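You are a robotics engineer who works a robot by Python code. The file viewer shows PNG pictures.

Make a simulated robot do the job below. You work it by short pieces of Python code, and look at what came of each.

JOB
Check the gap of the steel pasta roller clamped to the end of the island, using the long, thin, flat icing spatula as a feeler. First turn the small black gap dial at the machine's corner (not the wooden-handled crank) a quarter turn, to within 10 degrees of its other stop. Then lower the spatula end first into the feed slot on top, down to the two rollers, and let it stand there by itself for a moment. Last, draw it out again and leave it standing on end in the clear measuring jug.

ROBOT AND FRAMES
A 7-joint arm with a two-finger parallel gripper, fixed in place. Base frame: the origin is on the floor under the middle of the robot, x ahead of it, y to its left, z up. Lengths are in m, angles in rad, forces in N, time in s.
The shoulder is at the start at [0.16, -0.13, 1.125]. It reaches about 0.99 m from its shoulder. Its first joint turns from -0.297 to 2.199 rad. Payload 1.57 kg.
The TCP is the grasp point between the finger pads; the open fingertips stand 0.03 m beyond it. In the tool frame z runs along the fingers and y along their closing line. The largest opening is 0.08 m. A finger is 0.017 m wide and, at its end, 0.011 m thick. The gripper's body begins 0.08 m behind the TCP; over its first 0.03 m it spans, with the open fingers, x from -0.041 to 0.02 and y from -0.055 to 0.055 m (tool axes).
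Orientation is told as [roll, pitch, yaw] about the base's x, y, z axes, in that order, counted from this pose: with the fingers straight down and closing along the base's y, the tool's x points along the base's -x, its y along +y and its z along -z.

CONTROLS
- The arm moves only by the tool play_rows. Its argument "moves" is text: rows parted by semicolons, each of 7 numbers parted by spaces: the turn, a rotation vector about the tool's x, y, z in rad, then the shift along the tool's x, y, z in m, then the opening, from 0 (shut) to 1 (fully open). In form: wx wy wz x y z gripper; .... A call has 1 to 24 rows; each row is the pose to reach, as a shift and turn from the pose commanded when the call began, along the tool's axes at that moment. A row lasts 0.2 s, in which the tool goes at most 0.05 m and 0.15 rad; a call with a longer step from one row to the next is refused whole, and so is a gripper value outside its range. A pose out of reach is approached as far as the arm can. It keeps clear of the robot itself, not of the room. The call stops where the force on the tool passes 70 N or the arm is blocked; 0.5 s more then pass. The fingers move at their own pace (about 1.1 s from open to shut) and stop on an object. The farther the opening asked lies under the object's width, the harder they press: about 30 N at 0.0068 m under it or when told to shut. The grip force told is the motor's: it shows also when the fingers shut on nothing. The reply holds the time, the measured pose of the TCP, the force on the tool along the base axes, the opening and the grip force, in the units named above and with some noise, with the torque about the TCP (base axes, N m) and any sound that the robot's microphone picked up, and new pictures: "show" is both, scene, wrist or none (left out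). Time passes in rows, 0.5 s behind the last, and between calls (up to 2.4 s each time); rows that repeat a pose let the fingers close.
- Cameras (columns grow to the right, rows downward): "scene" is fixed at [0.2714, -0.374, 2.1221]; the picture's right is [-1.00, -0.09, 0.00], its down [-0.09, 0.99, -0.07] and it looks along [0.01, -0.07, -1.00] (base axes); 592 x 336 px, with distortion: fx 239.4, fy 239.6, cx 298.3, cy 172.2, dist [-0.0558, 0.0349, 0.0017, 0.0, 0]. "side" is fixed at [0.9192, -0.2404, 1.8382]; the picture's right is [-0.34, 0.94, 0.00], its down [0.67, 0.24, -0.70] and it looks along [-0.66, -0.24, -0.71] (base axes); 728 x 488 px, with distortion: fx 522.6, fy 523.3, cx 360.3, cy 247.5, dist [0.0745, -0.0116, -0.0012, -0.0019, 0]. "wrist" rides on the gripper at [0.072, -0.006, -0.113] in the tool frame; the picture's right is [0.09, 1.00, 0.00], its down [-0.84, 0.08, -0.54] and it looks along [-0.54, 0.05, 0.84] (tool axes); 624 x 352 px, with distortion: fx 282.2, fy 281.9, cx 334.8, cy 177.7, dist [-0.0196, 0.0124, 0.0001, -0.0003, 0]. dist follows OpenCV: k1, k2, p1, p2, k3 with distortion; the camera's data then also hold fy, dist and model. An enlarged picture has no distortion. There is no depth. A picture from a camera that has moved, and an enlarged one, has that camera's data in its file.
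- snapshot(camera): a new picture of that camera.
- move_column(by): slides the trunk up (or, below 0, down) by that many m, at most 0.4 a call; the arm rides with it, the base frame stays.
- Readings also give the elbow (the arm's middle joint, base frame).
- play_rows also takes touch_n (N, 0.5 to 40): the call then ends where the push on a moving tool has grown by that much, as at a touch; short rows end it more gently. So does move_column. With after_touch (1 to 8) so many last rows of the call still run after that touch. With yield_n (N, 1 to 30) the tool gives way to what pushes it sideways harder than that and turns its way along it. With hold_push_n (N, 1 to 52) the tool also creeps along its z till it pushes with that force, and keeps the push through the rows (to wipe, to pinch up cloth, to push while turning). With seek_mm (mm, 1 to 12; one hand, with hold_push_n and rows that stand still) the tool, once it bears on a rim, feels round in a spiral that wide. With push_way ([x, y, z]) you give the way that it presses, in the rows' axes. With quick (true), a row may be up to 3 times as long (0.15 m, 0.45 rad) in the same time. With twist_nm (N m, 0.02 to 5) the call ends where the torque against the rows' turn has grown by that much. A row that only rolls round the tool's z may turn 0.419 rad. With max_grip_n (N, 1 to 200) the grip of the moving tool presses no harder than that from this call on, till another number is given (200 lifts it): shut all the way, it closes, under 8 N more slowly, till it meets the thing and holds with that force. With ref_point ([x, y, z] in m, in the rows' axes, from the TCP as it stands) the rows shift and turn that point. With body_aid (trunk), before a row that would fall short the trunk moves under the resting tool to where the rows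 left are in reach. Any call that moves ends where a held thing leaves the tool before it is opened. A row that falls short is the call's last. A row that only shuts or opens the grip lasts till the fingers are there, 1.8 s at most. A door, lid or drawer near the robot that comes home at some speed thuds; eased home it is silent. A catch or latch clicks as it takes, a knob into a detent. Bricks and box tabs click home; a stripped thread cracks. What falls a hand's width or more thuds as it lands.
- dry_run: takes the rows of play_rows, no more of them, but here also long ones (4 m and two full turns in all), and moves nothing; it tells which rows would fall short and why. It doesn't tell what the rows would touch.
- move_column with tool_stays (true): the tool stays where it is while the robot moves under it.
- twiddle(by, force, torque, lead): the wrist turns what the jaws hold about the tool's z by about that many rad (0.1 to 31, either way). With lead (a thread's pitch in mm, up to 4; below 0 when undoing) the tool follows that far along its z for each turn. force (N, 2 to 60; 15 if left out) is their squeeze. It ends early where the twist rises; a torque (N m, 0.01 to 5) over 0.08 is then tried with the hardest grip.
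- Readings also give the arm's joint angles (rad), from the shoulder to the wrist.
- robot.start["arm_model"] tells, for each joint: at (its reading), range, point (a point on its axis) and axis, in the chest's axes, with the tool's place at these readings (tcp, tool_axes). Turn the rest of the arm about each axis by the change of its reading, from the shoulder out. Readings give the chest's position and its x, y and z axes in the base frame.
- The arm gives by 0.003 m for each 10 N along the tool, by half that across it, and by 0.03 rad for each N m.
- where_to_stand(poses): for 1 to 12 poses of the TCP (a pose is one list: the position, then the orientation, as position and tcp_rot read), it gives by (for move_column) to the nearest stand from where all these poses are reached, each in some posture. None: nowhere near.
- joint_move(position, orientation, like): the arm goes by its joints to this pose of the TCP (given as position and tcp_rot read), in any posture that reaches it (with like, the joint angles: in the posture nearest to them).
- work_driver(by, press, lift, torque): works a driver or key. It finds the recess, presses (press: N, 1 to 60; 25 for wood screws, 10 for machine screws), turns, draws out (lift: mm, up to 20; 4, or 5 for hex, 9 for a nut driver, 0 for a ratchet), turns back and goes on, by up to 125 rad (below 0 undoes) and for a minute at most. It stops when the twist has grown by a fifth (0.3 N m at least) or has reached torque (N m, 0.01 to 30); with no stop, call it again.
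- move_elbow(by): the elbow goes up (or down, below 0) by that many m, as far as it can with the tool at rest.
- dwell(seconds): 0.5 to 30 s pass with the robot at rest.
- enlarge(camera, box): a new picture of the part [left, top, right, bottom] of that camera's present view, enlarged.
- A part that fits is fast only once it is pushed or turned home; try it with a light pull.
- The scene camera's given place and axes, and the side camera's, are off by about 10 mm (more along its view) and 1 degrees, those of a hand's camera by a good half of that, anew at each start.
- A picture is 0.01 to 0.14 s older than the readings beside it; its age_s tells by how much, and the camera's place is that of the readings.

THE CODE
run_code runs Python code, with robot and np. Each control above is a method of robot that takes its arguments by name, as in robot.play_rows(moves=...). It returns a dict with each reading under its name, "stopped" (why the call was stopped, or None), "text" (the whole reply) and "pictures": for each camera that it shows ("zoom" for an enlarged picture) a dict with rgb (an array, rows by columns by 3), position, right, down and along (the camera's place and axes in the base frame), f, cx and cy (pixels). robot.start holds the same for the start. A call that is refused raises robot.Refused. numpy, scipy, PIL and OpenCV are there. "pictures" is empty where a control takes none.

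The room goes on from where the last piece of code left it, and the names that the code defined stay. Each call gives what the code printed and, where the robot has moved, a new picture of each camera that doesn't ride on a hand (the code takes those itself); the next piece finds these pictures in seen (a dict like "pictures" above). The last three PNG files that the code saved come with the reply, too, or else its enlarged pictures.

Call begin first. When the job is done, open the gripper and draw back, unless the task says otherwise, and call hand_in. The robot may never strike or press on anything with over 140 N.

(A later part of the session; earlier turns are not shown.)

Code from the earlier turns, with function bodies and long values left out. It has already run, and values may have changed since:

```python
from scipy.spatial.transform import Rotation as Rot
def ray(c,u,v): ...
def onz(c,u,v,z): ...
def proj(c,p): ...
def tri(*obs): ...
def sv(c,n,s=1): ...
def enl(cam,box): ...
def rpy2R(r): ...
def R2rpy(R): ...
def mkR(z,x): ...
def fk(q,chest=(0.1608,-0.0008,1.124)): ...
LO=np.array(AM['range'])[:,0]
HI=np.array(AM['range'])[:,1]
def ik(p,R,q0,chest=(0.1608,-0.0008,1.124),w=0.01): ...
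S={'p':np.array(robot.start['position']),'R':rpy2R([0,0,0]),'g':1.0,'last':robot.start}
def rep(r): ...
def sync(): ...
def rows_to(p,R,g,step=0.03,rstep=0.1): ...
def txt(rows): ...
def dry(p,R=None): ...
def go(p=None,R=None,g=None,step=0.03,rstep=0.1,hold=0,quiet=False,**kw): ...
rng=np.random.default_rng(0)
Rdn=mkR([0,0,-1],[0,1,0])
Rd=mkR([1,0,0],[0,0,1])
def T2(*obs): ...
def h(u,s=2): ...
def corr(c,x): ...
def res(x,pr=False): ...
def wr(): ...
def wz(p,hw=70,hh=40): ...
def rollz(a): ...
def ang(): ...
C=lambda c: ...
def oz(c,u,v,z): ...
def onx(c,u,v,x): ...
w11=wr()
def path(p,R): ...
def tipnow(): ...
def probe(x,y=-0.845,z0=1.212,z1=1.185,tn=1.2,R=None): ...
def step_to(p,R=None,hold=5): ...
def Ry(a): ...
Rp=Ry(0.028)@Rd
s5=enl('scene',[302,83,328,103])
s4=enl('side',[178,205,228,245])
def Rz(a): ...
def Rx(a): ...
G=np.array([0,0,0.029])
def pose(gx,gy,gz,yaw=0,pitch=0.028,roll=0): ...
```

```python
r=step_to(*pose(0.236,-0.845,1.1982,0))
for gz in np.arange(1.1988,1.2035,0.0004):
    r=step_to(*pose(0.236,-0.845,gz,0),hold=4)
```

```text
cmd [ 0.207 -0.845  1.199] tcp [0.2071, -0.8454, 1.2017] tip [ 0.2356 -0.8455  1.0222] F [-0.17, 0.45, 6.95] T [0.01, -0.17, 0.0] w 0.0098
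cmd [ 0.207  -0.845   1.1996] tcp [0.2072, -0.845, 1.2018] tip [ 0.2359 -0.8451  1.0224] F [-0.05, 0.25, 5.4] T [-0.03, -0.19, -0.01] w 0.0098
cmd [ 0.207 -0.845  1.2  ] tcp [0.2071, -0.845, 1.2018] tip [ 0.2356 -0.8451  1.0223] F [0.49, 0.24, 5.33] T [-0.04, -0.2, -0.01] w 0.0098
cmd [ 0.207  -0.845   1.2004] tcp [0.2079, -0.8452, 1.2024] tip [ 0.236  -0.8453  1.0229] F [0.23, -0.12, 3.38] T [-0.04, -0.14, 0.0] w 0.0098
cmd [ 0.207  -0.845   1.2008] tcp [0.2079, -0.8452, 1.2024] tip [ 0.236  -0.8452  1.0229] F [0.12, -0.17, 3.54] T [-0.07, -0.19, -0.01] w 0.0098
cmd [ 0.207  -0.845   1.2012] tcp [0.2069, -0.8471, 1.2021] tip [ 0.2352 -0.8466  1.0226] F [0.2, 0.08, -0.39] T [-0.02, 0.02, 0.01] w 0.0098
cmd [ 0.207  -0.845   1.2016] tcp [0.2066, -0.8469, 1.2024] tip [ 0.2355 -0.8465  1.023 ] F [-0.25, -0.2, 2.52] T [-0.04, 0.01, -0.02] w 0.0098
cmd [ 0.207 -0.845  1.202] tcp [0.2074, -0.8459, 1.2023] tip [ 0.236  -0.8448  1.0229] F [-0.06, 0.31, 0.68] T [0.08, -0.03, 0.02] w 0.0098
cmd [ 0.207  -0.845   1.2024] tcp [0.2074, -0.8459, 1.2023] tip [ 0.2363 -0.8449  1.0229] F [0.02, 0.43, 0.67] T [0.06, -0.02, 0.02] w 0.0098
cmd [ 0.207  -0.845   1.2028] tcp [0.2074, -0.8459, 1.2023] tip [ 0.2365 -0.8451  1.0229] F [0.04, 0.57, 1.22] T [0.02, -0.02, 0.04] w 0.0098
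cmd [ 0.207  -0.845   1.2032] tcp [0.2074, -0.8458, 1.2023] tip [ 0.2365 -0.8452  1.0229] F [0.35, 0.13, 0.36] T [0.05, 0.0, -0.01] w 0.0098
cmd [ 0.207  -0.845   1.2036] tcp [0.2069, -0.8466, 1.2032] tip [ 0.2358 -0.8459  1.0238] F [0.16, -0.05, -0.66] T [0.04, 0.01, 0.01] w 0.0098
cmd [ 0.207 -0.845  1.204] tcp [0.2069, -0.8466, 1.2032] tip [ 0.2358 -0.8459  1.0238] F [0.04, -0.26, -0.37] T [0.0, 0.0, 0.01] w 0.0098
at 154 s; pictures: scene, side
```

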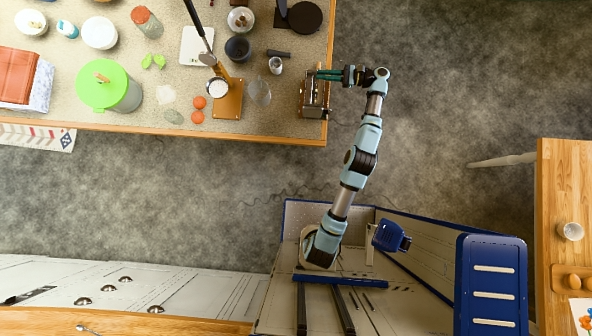

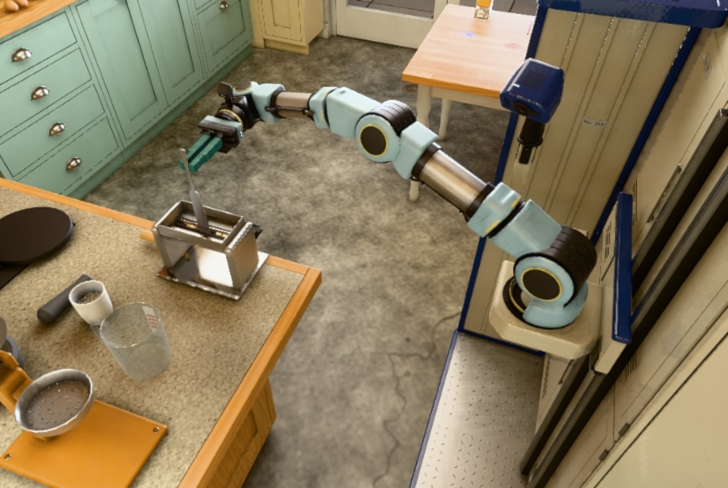

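```python
go([0.207,-0.845,1.23],step=0.004,quiet=True)
go([0.2065,-0.80,1.29],step=0.015)
b=np.radians(15)
Rg1=mkR([-np.sin(b),-np.cos(b),0],[1,0,0]);Rg2=mkR([np.sin(b),-np.cos(b),0],[-1,0,0])
Ri=mkR([0,-np.sin(b),-np.cos(b)],[0,1,0])
for n,R in(('g1',Rg1),('g2',Rg2)):
  for cz in(1.124,0.95,0.8):
    for yy in(-0.58,-0.50):
      p=np.array([0.42,yy,0.911]);best=[]
      for i in range(8):
        q,e=ik(p,R,np.array([1.0,0.6,0,2.0,0,-1.0,0]) if i==0 else rng.uniform(LO,HI),chest=(0.1608,-0.0008,cz),w=0.003)
        if e<0.01: best.append((min(np.min(q-LO),np.min(HI-q)),q.round(2),fk(q,(0.1608,-0.0008,cz))[2][3].round(2)))
      best.sort(key=lambda a:-a[0]);print(n,cz,yy,best[:1])
  print(robot.where_to_stand(poses=[[0.42,y,0.911]+list(R2rpy(R)) for y in(-0.58,-0.5)])['text'])
for z in(1.21,1.27):
    print(ik(np.array([0.2355,-0.835,z]),Ri,np.array([1.4,0.6,0,1,0,1.5,0.2]),chest=(0.16,0,1.2)))
print(robot.where_to_stand(poses=[[0.2355,-0.835,z]+list(R2rpy(Ri)) for z in(1.21,1.27)])['text'])
```

```text
t 157.4 pos [0.2064, -0.8012, 1.2895] rpy [-0.128, 1.542, 3.013] F [0.5, 0.0, -1.7] T [0.02, 0.02, 0.01] w 0.0098 gf 23.1 stop None
  q [1.906, 0.894, 0.171, 0.934, 1.356, 1.751, 1.318] elb [0.0548, -0.4511, 1.3463] chest [0.1599, 0.0, 1.1245]
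   {"joints allow a turn about the tool's z of": [1.571, -4.363]}
g1 1.124 -0.58 [(np.float64(0.4648908490332828), array([ 0.2 ,  1.2 , -0.46,  2.1 , -1.75,  1.17, -1.39]), array([ 0.54, -0.23,  1.24]))]
g1 1.124 -0.5 [(np.float64(0.3510815745476745), array([ 0.24,  1.13, -0.2 ,  2.21,  1.47, -1.4 ,  1.78]), array([ 0.53, -0.23,  1.26]))]
g1 0.95 -0.58 [(np.float64(0.2998172711472584), array([ 0.89,  0.67,  0.31,  2.27,  1.15, -1.65,  1.28]), array([ 0.34, -0.34,  1.24]))]
g1 0.95 -0.5 [(np.float64(0.1760100664209281), array([ 0.52,  0.61,  0.09,  2.39,  1.38, -1.59,  1.42]), array([ 0.39, -0.26,  1.26]))]
g1 0.8 -0.58 [(np.float64(0.3410038105831439), array([ 0.84,  0.29,  0.24,  2.22,  1.25, -1.42,  0.95]), array([ 0.27, -0.24,  1.18]))]
g1 0.8 -0.5 [(np.float64(0.22045377296263213), array([ 0.47,  0.21,  0.03,  2.35, -1.73,  1.48, -2.15]), array([ 0.27, -0.19,  1.19]))]
by: 0.0
g2 1.124 -0.58 [(np.float64(0.23448703433047635), array([ 0.46,  1.2 , -0.38,  2.33,  0.66, -1.63, -1.08]), array([ 0.5 , -0.32,  1.24]))]
g2 1.124 -0.5 [(np.float64(0.10492210309836159), array([ 0.34,  1.21, -0.26,  2.46,  0.85, -1.73, -1.03]), array([ 0.52, -0.27,  1.23]))]
g2 0.95 -0.58 [(np.float64(0.04431331368470337), array([-0.01,  0.92, -0.99,  2.52, -2.7 ,  1.21,  2.22]), array([ 0.49, -0.16,  1.18]))]
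g2 0.95 -0.5 []
g2 0.8 -0.58 [(np.float64(0.0932523750593468), array([ 1.55,  2.1 ,  2.4 ,  2.47, -0.16, -1.91,  2.15]), array([ 0.19, -0.49,  0.62]))]
g2 0.8 -0.5 []
by: 0.0
(array([ 1.449 ,  0.7204, -0.0095,  1.0985, -0.0273,  1.0625,  0.1257]), np.float64(3.27708567226689e-05))
(array([ 1.4492,  0.7081, -0.01  ,  0.9534, -0.025 ,  1.2198,  0.1204]), np.float64(1.3716908047391315e-05))
by: None
at 157 s; pictures: scene, side
```

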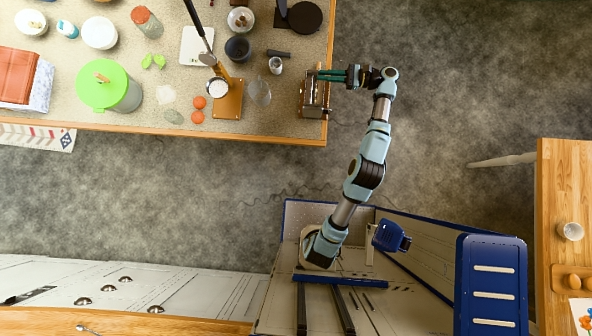

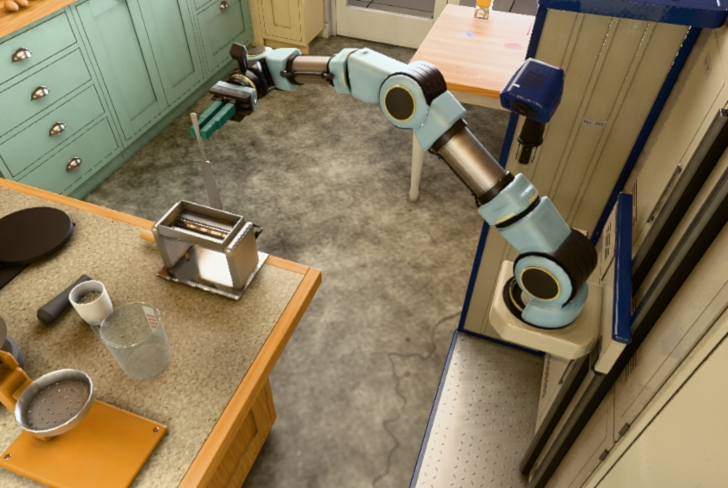

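```python
go([0.38,-0.681,1.24],Rdn,step=0.02,rstep=0.09)
go([0.40,-0.588,1.10],Rdn,step=0.02,quiet=True)
go([0.40,-0.588,0.965],Rdn,step=0.015)
w12=wr();sv(w12,'a.png',2)
s1=enl('side',[170,290,330,400]);sv(s1,'b.png',1.5)
print('edge',oz(w11,400,8,0.909),oz(w11,1000,75,0.909),oz(w11,1240,102,0.909))
```

```text
t 163.2 pos [0.3798, -0.6815, 1.2412] rpy [-0.003, 0.003, -1.565] F [-0.2, 0.6, -0.1] T [0.03, 0.01, 0.0] w 0.0098 gf 23.3 stop None
  q [1.1, 0.524, -0.159, 1.131, 0.077, 1.494, 0.323] elb [0.261, -0.3435, 1.4536] chest [0.1601, -0.0003, 1.1243]
   {"joints allow a turn about the tool's z of": [2.967, -3.665]}
t 168.0 pos [0.3975, -0.5877, 0.9639] rpy [-0.003, 0.003, -1.565] F [-0.8, 0.7, -0.1] T [0.03, -0.01, 0.01] w 0.0098 gf 22.9 stop None
  q [0.995, 0.592, -0.126, 1.855, 0.103, 0.703, 0.387] elb [0.2966, -0.3487, 1.4366] chest [0.1601, -0.0003, 1.1243]
   {"joints allow a turn about the tool's z of": [3.491, -4.363]}
edge [ 0.2733 -0.6085  0.909 ] [ 0.4775 -0.6109  0.909 ] [ 0.5647 -0.6121  0.909 ]
at 168 s; pictures: scene, side, a.png, b.png
```

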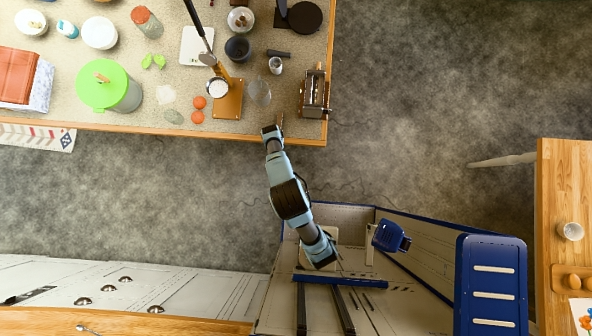

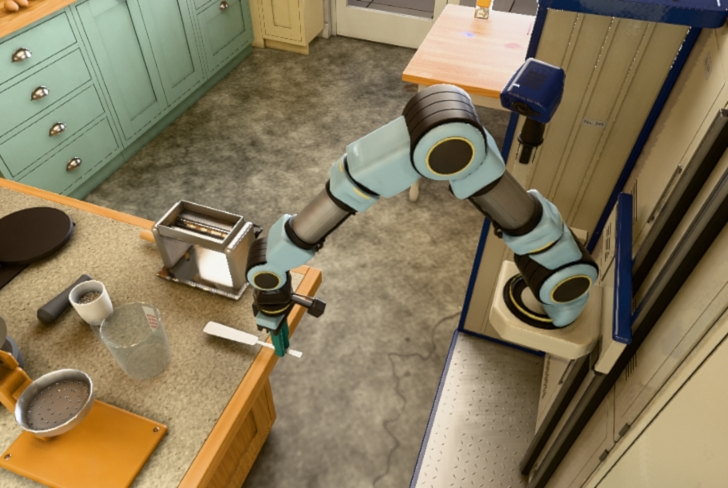

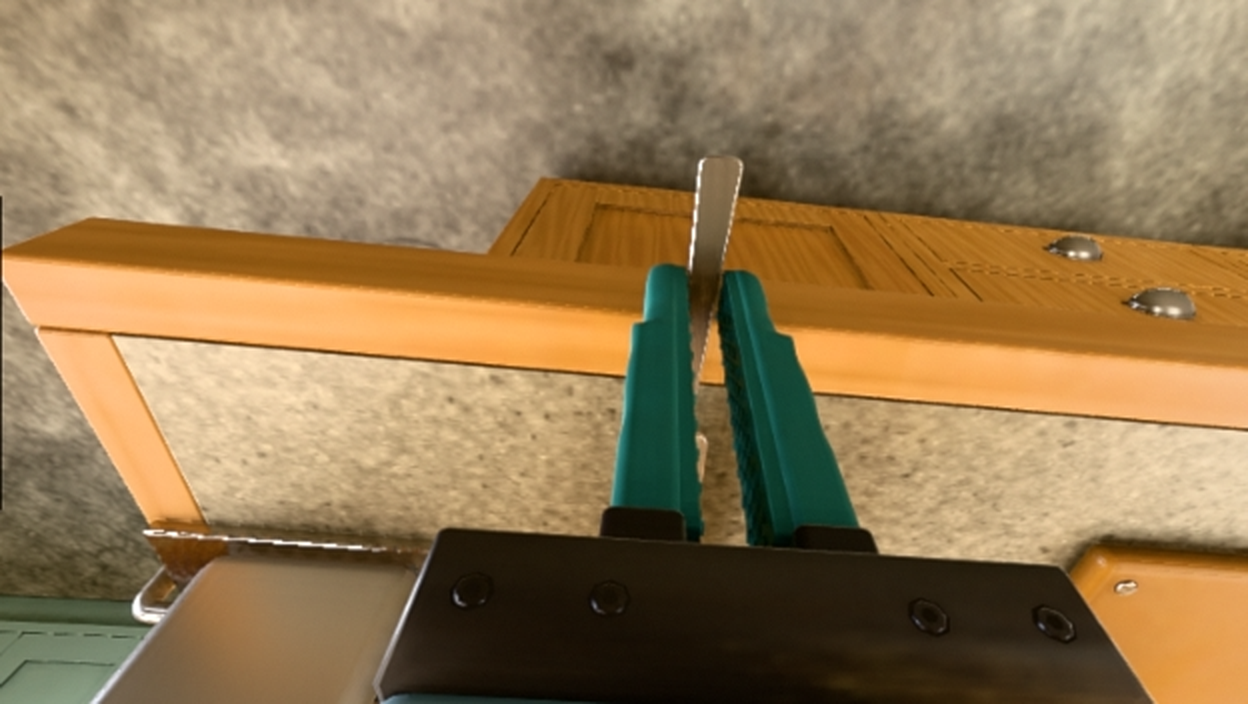

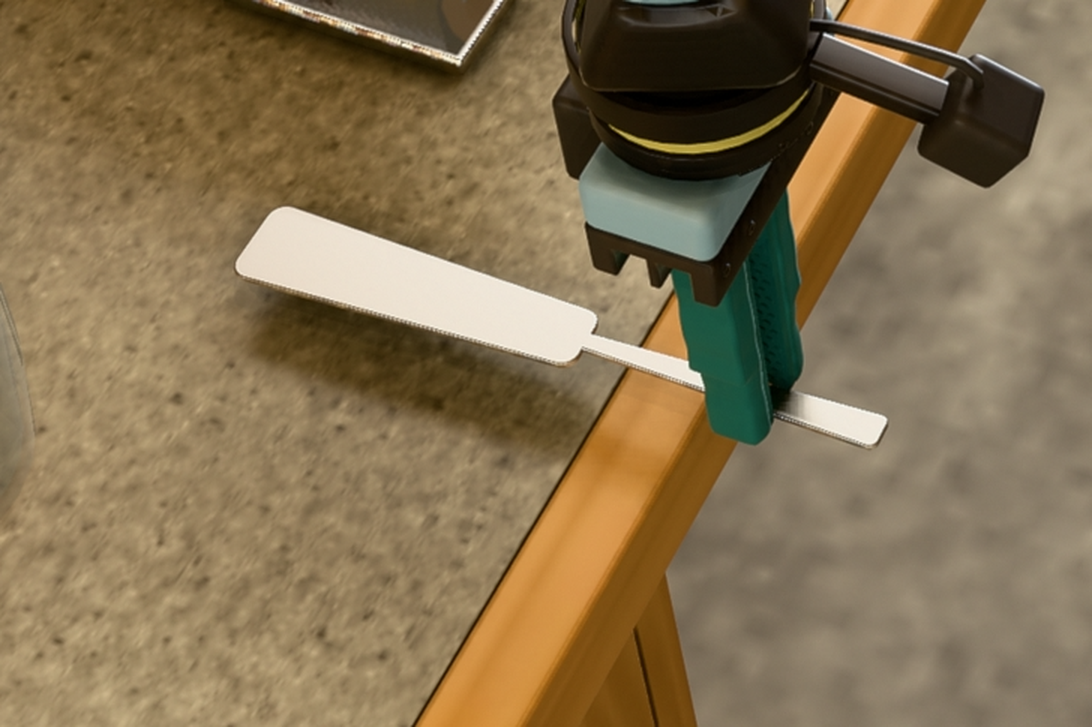

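```python
go([0.40,-0.588,0.950],step=0.005,quiet=True)
TIP=np.array([-0.1785,0,0.034])
for z in np.arange(0.947,0.9375,-0.0015):
    r=step_to([0.40,-0.588,z],hold=3)
    if r['mean force'][2]>1.5: break
```

```text
cmd [ 0.4   -0.588  0.947] tcp [0.3977, -0.5876, 0.9463] tip [ 0.3973 -0.7661  0.9121] F [0.2, -0.19, 0.42] T [-0.09, 0.01, 0.01] w 0.0098
cmd [ 0.4    -0.588   0.9455] tcp [0.3965, -0.5881, 0.9455] tip [ 0.3961 -0.7666  0.9113] F [0.21, -0.04, 0.46] T [-0.09, -0.01, 0.02] w 0.0098
cmd [ 0.4   -0.588  0.944] tcp [0.3983, -0.5879, 0.9441] tip [ 0.3976 -0.7664  0.9099] F [0.36, 0.08, 0.17] T [-0.14, -0.05, -0.03] w 0.0098
cmd [ 0.4    -0.588   0.9425] tcp [0.398, -0.5883, 0.9428] tip [ 0.3973 -0.7668  0.909 ] F [-0.29, -0.31, 0.58] T [-0.17, 0.0, -0.04] w 0.0098
cmd [ 0.4   -0.588  0.941] tcp [0.3983, -0.588, 0.9405] tip [ 0.3976 -0.7665  0.9067] F [-0.51, -0.02, 0.57] T [-0.13, 0.01, -0.04] w 0.0098
cmd [ 0.4    -0.588   0.9395] tcp [0.3978, -0.5889, 0.9416] tip [ 0.3971 -0.7674  0.9078] F [-0.5, -0.24, 0.76] T [-0.12, 0.0, -0.01] w 0.0098
cmd [ 0.4   -0.588  0.938] tcp [0.3977, -0.5888, 0.9414] tip [ 0.397  -0.7673  0.9076] F [0.41, -1.1, 4.44] T [-0.14, 0.01, -0.02] w 0.0098
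at 176 s; pictures: scene, side
```

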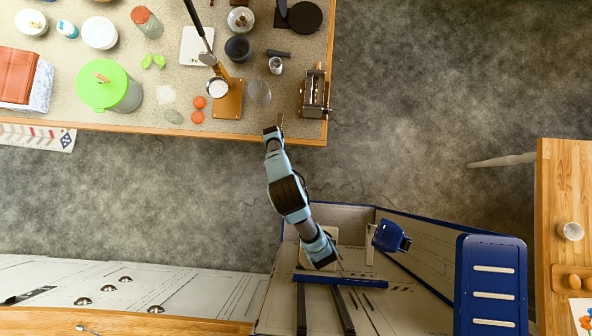

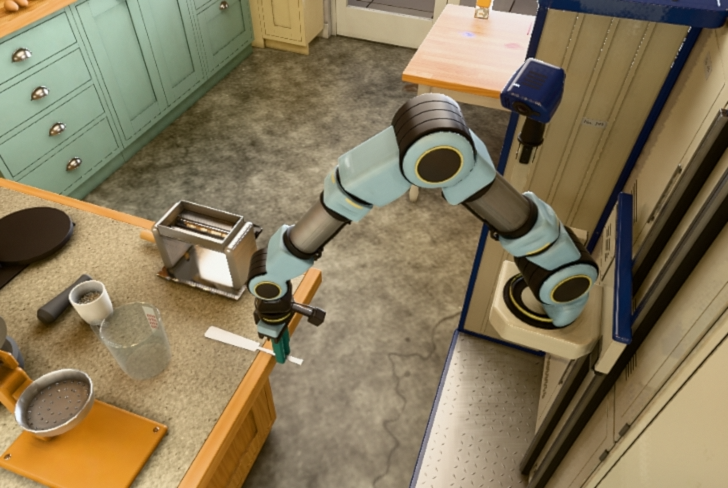

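```python
step_to([0.40,-0.588,0.9402],hold=2)
go(g=0.4,hold=3)
go([0.40,-0.57,1.02],step=0.015)
w13=wr();sv(w13,'a.png',2)
def pathq(p,R,cz=None):
    q=np.array(S['last']['joint angles']);ch=np.array(S['last']['chest position'])
    for r in rows_to(p,R,0,0.05,0.2):
        P=S['p']+S['R']@np.array(r[3:6]);Q=S['R']@Rot.from_rotvec(r[:3]).as_matrix()
        q,e=ik(P,Q,q,chest=ch,w=0.02);print(P,q.round(2),round(e,3),fk(q,ch)[2][3].round(2),fk(q,ch)[2][5].round(2))
pathq([0.43,-0.50,1.0],Rg1);dry([0.43,-0.50,1.0],Rg1)
```

```text
cmd [ 0.4    -0.588   0.9402] tcp [0.3973, -0.5884, 0.9419] tip [ 0.3966 -0.7668  0.9075] F [0.38, 0.04, 0.39] T [-0.04, 0.01, -0.02] w 0.0098
t 177.7 pos [0.3977, -0.5888, 0.9411] rpy [-0.006, 0.005, -1.571] F [1.0, -1.0, -0.6] T [0.02, 0.03, 0.01] w 0.0322 gf 0.1 stop None
  q [1.0, 0.637, -0.12, 1.859, 0.115, 0.656, 0.384] elb [0.3006, -0.3606, 1.4243] chest [0.1601, -0.0003, 1.1243]
   {'mean force': [-0.1, 0.02, 0.31], "joints allow a turn about the tool's z of": [3.491, -4.363]}
t 179.3 pos [0.3981, -0.5713, 1.0212] rpy [-0.005, 0.003, -1.571] F [0.3, 0.0, -0.6] T [0.0, -0.01, -0.02] w 0.0322 gf 0.0 stop None
  q [0.962, 0.475, -0.145, 1.868, 0.089, 0.81, 0.419] elb [0.2776, -0.3131, 1.466] chest [0.1601, -0.0002, 1.1243]
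   {"joints allow a turn about the tool's z of": [3.491, -4.363]}
[ 0.4025 -0.5642  1.0183] [ 0.94  0.41 -0.16  2.    0.14  0.6   0.5 ] 0.0 [ 0.27 -0.29  1.48] [ 0.38 -0.54  1.24]
[ 0.405  -0.5583  1.0167] [ 0.9   0.36 -0.17  2.12  0.18  0.38  0.59] 0.0 [ 0.26 -0.27  1.49] [ 0.37 -0.5   1.23]
[ 0.4075 -0.5525  1.015 ] [ 0.85  0.33 -0.2   2.24  0.24  0.15  0.67] 0.0 [ 0.26 -0.26  1.49] [ 0.36 -0.47  1.22]
[ 0.41   -0.5467  1.0133] [ 0.78  0.31 -0.23  2.34  0.33 -0.08  0.74] 0.0 [ 0.27 -0.25  1.5 ] [ 0.36 -0.43  1.2 ]
[ 0.4125 -0.5408  1.0117] [ 0.73  0.33 -0.22  2.43  0.42 -0.33  0.82] 0.0 [ 0.28 -0.25  1.49] [ 0.36 -0.4   1.18]
[ 0.415 -0.535  1.01 ] [ 0.68  0.37 -0.19  2.49  0.52 -0.57  0.92] 0.0 [ 0.29 -0.25  1.49] [ 0.37 -0.37  1.16]
[ 0.4175 -0.5292  1.0083] [ 0.62  0.43 -0.17  2.53  0.63 -0.81  1.04] 0.0 [ 0.32 -0.26  1.47] [ 0.38 -0.34  1.13]
[ 0.42   -0.5233  1.0067] [ 0.56  0.52 -0.14  2.54  0.77 -1.02  1.17] 0.0 [ 0.36 -0.26  1.45] [ 0.39 -0.32  1.1 ]
[ 0.4225 -0.5175  1.005 ] [ 0.49  0.61 -0.12  2.52  0.93 -1.19  1.3 ] 0.0 [ 0.39 -0.26  1.43] [ 0.41 -0.3   1.08]
[ 0.425  -0.5117  1.0033] [ 0.44  0.71 -0.09  2.47  1.09 -1.33  1.41] 0.0 [ 0.42 -0.26  1.41] [ 0.44 -0.29  1.05]
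[ 0.4275 -0.5058  1.0017] [ 0.4   0.79 -0.08  2.39  1.26 -1.43  1.51] 0.0 [ 0.45 -0.26  1.38] [ 0.46 -0.28  1.02]
[ 0.43 -0.5   1.  ] [ 0.37  0.86 -0.07  2.3   1.42 -1.52  1.6 ] 0.0 [ 0.47 -0.25  1.36] [ 0.49 -0.28  1.  ]
every row is in reach
at 179 s; pictures: scene, side, a.png
```

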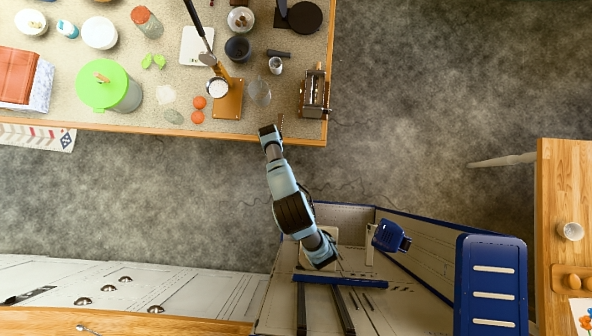

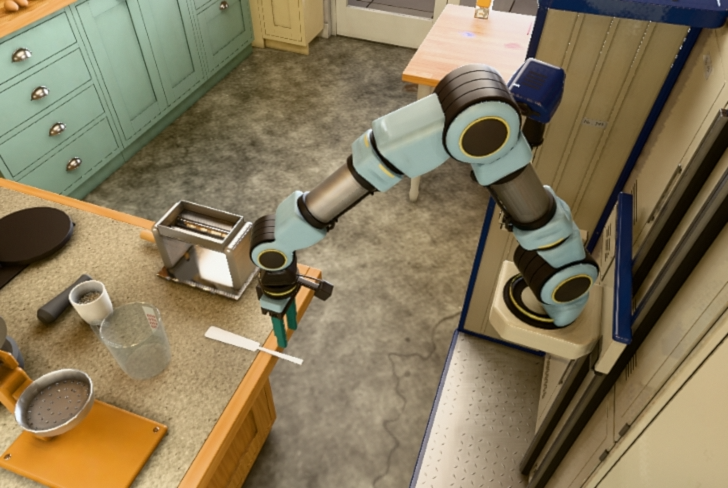

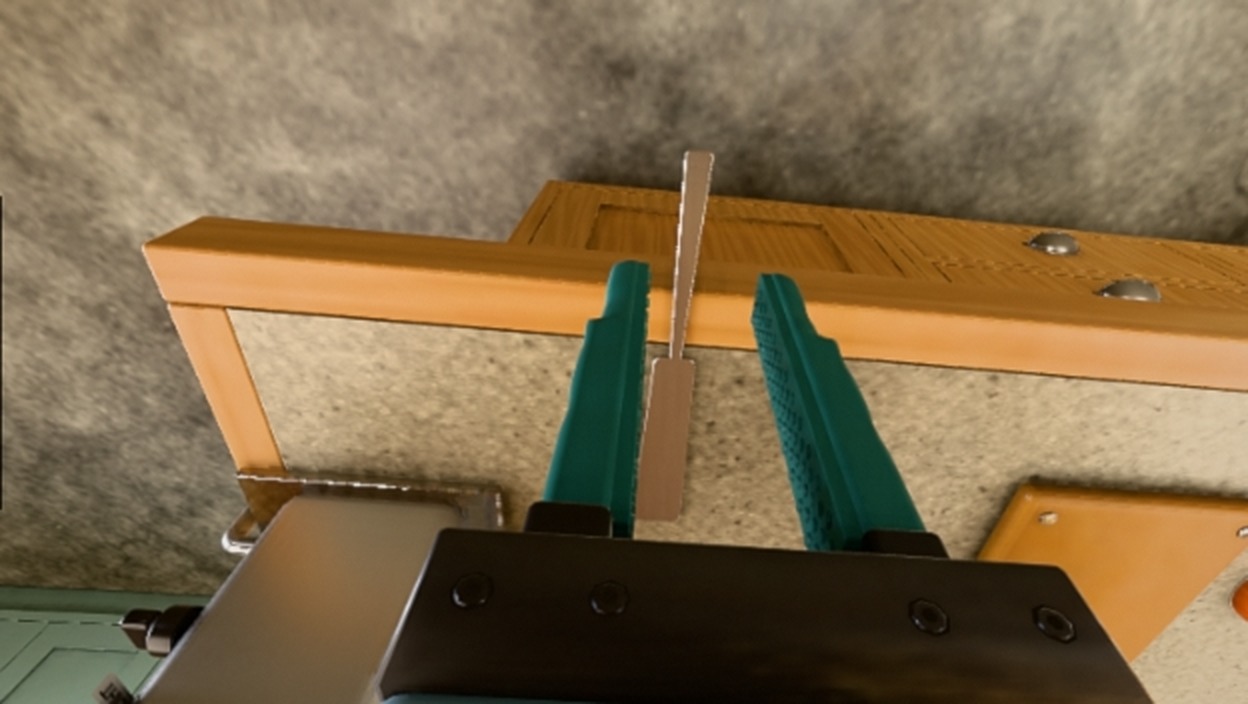

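```python
HE=oz(w13,699,152,0.9125);TP=oz(w13,658,519,0.9125);print(HE,TP,np.linalg.norm(HE-TP),'edge',oz(w13,560,275,0.909),oz(w13,900,301,0.909))
go([0.48,-0.55,1.03],step=0.025,quiet=True)
go([0.48,-0.53,1.02],Rg1,rstep=0.09)
P0=np.array([0.399,-0.572,0.9115])
dry(P0-0.075*Rg1[:,2],Rg1)
```

```text
[ 0.3968 -0.5485  0.9125] [ 0.3967 -0.7634  0.9125] 0.21492760957727408 edge [ 0.3398 -0.6091  0.909 ] [ 0.4984 -0.6076  0.909 ]
t 186.7 pos [0.4775, -0.5289, 1.0181] rpy [1.568, -0.006, 2.883] F [0.1, -0.2, -0.5] T [0.0, 0.03, -0.02] w 0.0322 gf 0.1 stop None
  q [-0.04, 0.946, -0.581, 2.159, 1.555, -1.101, 1.463] elb [0.5084, -0.137, 1.334] chest [0.1597, 0.0003, 1.1236]
   {"joints allow a turn about the tool's z of": [1.571, -4.363]}
every row is in reach
at 187 s; pictures: scene, side
```

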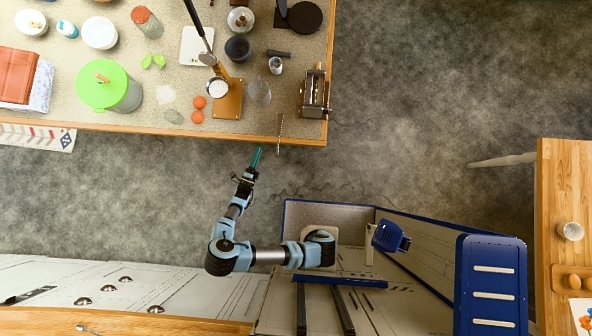

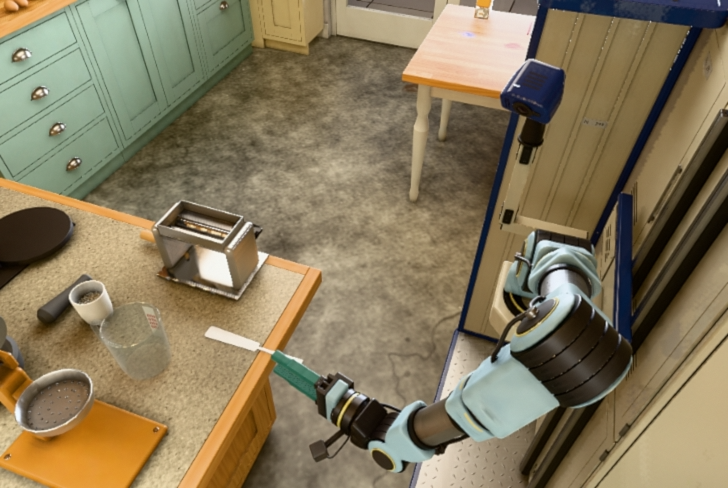

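```python
P0=np.array([0.3984,-0.565,0.9115])
go(P0-0.07*Rg1[:,2]+[0.01,0,0.03],step=0.02,quiet=True)
go(P0-0.06*Rg1[:,2],step=0.01,hold=1)
w14=wr();sv(w14,'a.png',2)
w14z=wz([0.397,-0.56,0.911],100,56);sv(w14z,'b.png',2)
```

```text
t 189.5 pos [0.4114, -0.5062, 0.9104] rpy [1.567, -0.005, 2.886] F [0.3, -0.2, 0.2] T [0.0, -0.01, 0.04] w 0.0322 gf 0.0 stop None
  q [-0.003, 1.218, -0.48, 2.229, 1.532, -1.114, 1.822] elb [0.5529, -0.1451, 1.2287] chest [0.1597, 0.0003, 1.1236]
   {"joints allow a turn about the tool's z of": [1.222, -4.712]}
at 190 s; pictures: scene, side, a.png, b.png
```

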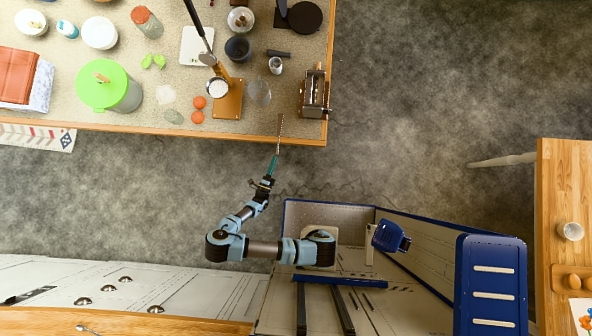

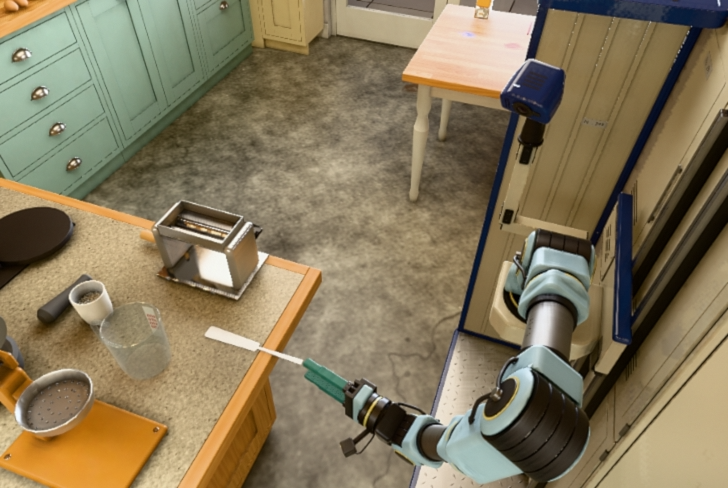

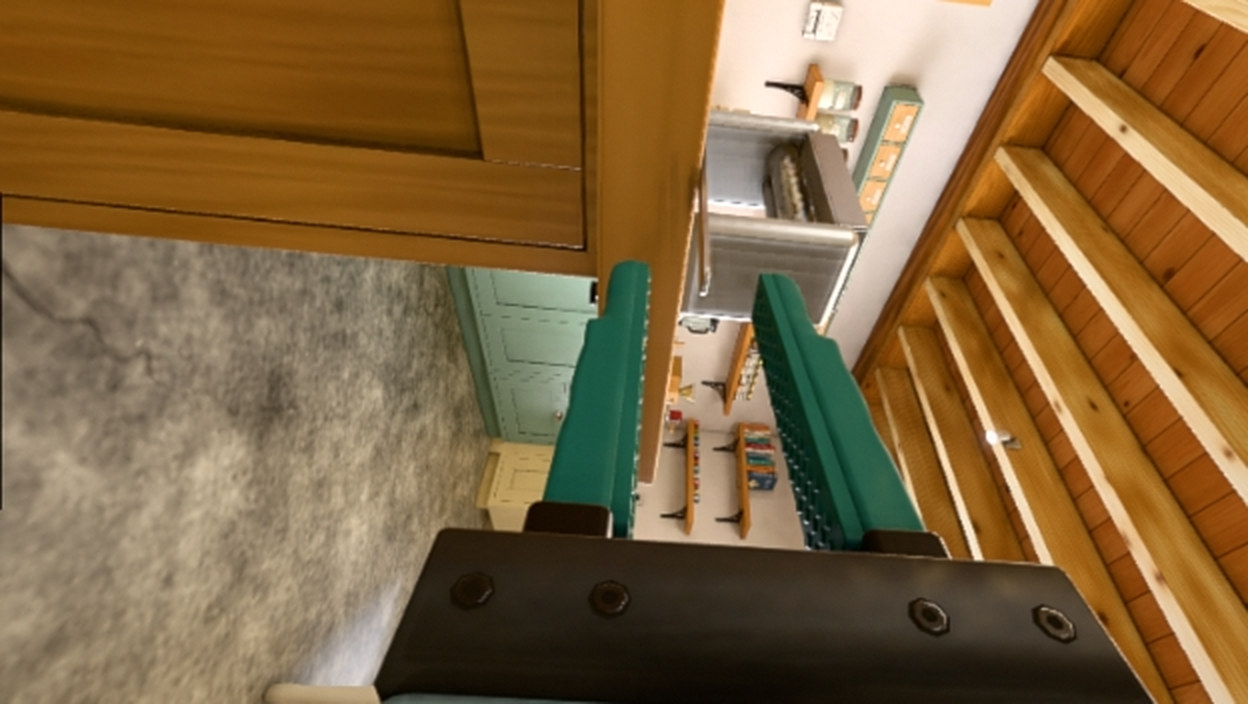

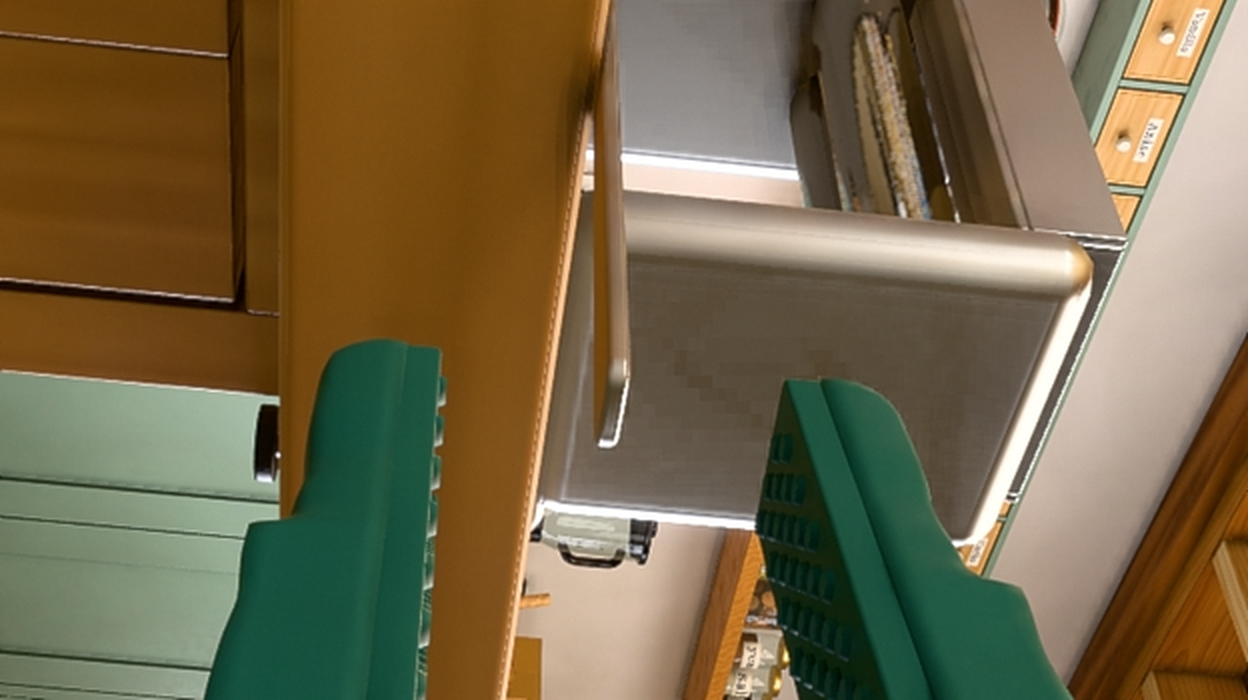

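```python
def ony(c,u,v,y):
    o,d=ray(c,h(u),h(v));return o+d*(y-o[1])/d[1]
print(ony(w14z,614,405,-0.5485))
P0=np.array([0.3995,-0.565,0.9128])
go(P0,step=0.005,touch_n=3,g=0.25)
a=wz([0.397,-0.57,0.911],100,56);sv(a,'a.png',2)
b_=enl('scene',[260,110,300,170]);sv(b_,'b.png',2)
```

```text
[ 0.3989 -0.5485  0.9093]
t 192.3 pos [0.3966, -0.563, 0.9122] rpy [1.568, -0.007, 2.882] F [0.1, -0.1, 0.3] T [-0.01, 0.02, 0.02] w 0.0201 gf 0.1 stop None
  q [0.099, 1.239, -0.555, 2.185, 1.395, -1.072, 1.852] elb [0.5485, -0.1867, 1.2237] chest [0.1597, 0.0002, 1.1236]
   {"joints allow a turn about the tool's z of": [1.222, -4.887]}
at 192 s; pictures: scene, side, a.png, b.png
```

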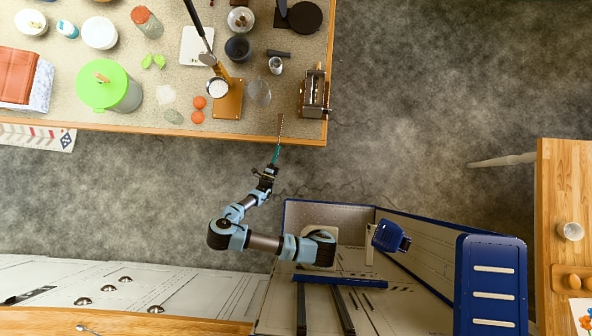

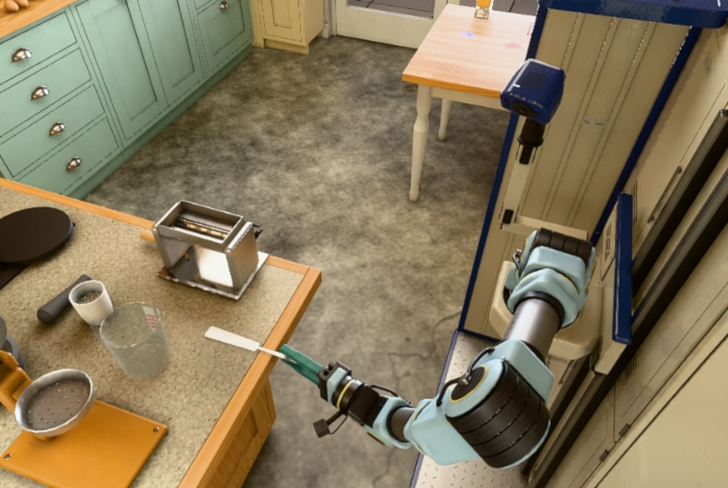

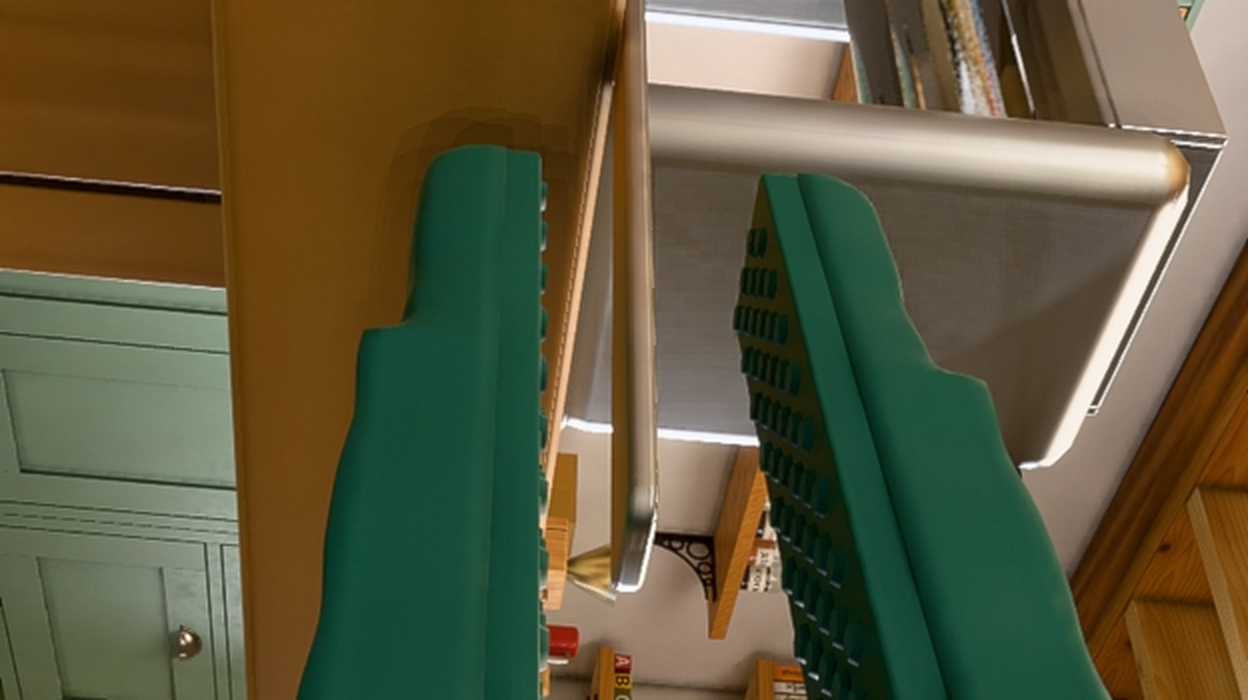

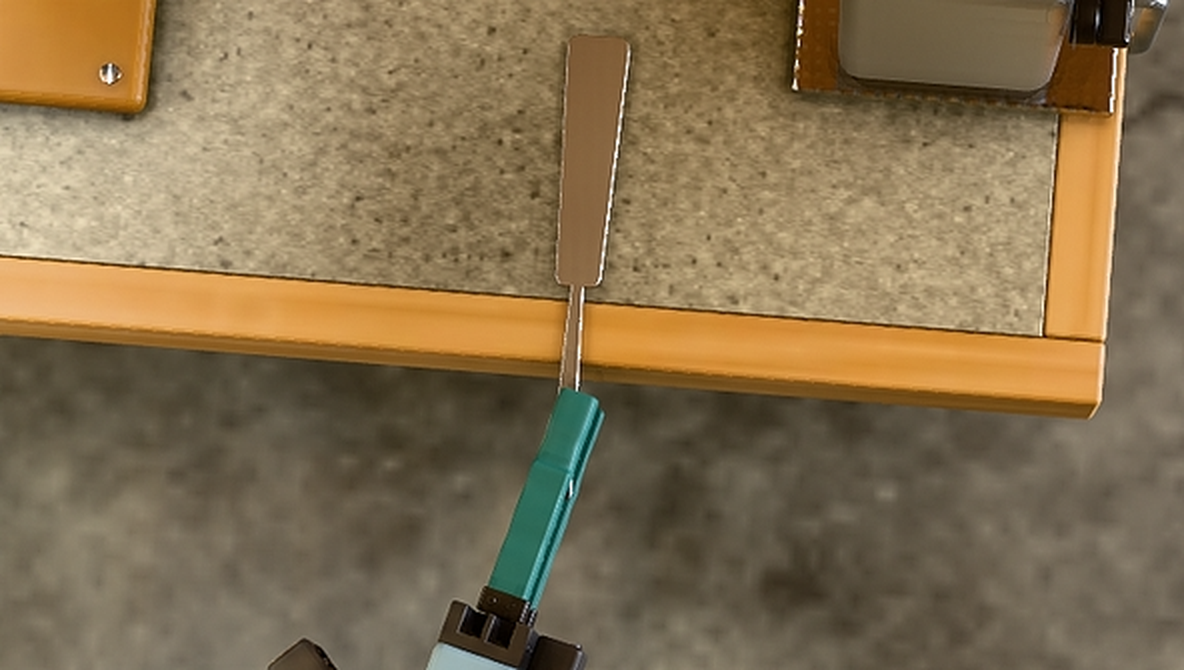

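```python
go(S['p']+[0.0015,-0.002,-0.0005],step=0.002,hold=1)
r=go(g=0.0,hold=5,max_grip_n=30)
rg=r
Rm=rpy2R(r['tcp_rot']);pm=np.array(r['position'])
TIP=Rm.T@(np.array([0.397,-0.7655,0.911])-pm);TOP=Rm.T@(np.array([0.397,-0.5485,0.911])-pm);TIP[1]=TOP[1]=0;print(TIP,TOP)
go(S['p']+[0,0,0.03],step=0.005,hold=2)
a=wr();sv(a,'a.png',2)
b_=enl('side',[190,300,340,410]);sv(b_,'b.png',1.5)
```

```text
t 193.0 pos [0.3989, -0.567, 0.9127] rpy [1.564, -0.006, 2.887] F [-0.3, 0.2, 0.0] T [-0.01, -0.01, 0.02] w 0.0201 gf 0.1 stop None
  q [0.093, 1.246, -0.567, 2.18, 1.396, -1.056, 1.852] elb [0.5476, -0.1867, 1.2179] chest [0.1604, -0.0002, 1.1246]
   {"joints allow a turn about the tool's z of": [1.222, -4.887]}
t 194.8 pos [0.3994, -0.5671, 0.9131] rpy [1.569, -0.004, 2.884] F [0.6, 0.2, 0.7] T [-0.1, 0.01, 0.01] w 0.0034 gf 30.5 stop None
  q [0.091, 1.246, -0.567, 2.178, 1.398, -1.059, 1.848] elb [0.5476, -0.1867, 1.2179] chest [0.1604, -0.0002, 1.1246]
   {'mean force': [-0.02, -0.01, 0.16], "joints allow a turn about the tool's z of": [1.222, -4.887]}
[0.0482 0.     0.1925] [-0.0071  0.     -0.0174]
t 196.7 pos [0.3989, -0.5668, 0.9405] rpy [1.571, -0.002, 2.884] F [0.5, -1.1, -0.4] T [0.04, -0.02, 0.01] w 0.0034 gf 30.4 stop None
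  q [0.077, 1.176, -0.595, 2.22, 1.377, -1.054, 1.824] elb [0.5423, -0.1819, 1.2513] chest [0.1604, -0.0002, 1.1246]
   {'mean force': [-0.18, -0.11, -0.28], "joints allow a turn about the tool's z of": [1.222, -4.887]}
at 197 s; pictures: scene, side, a.png, b.png
```

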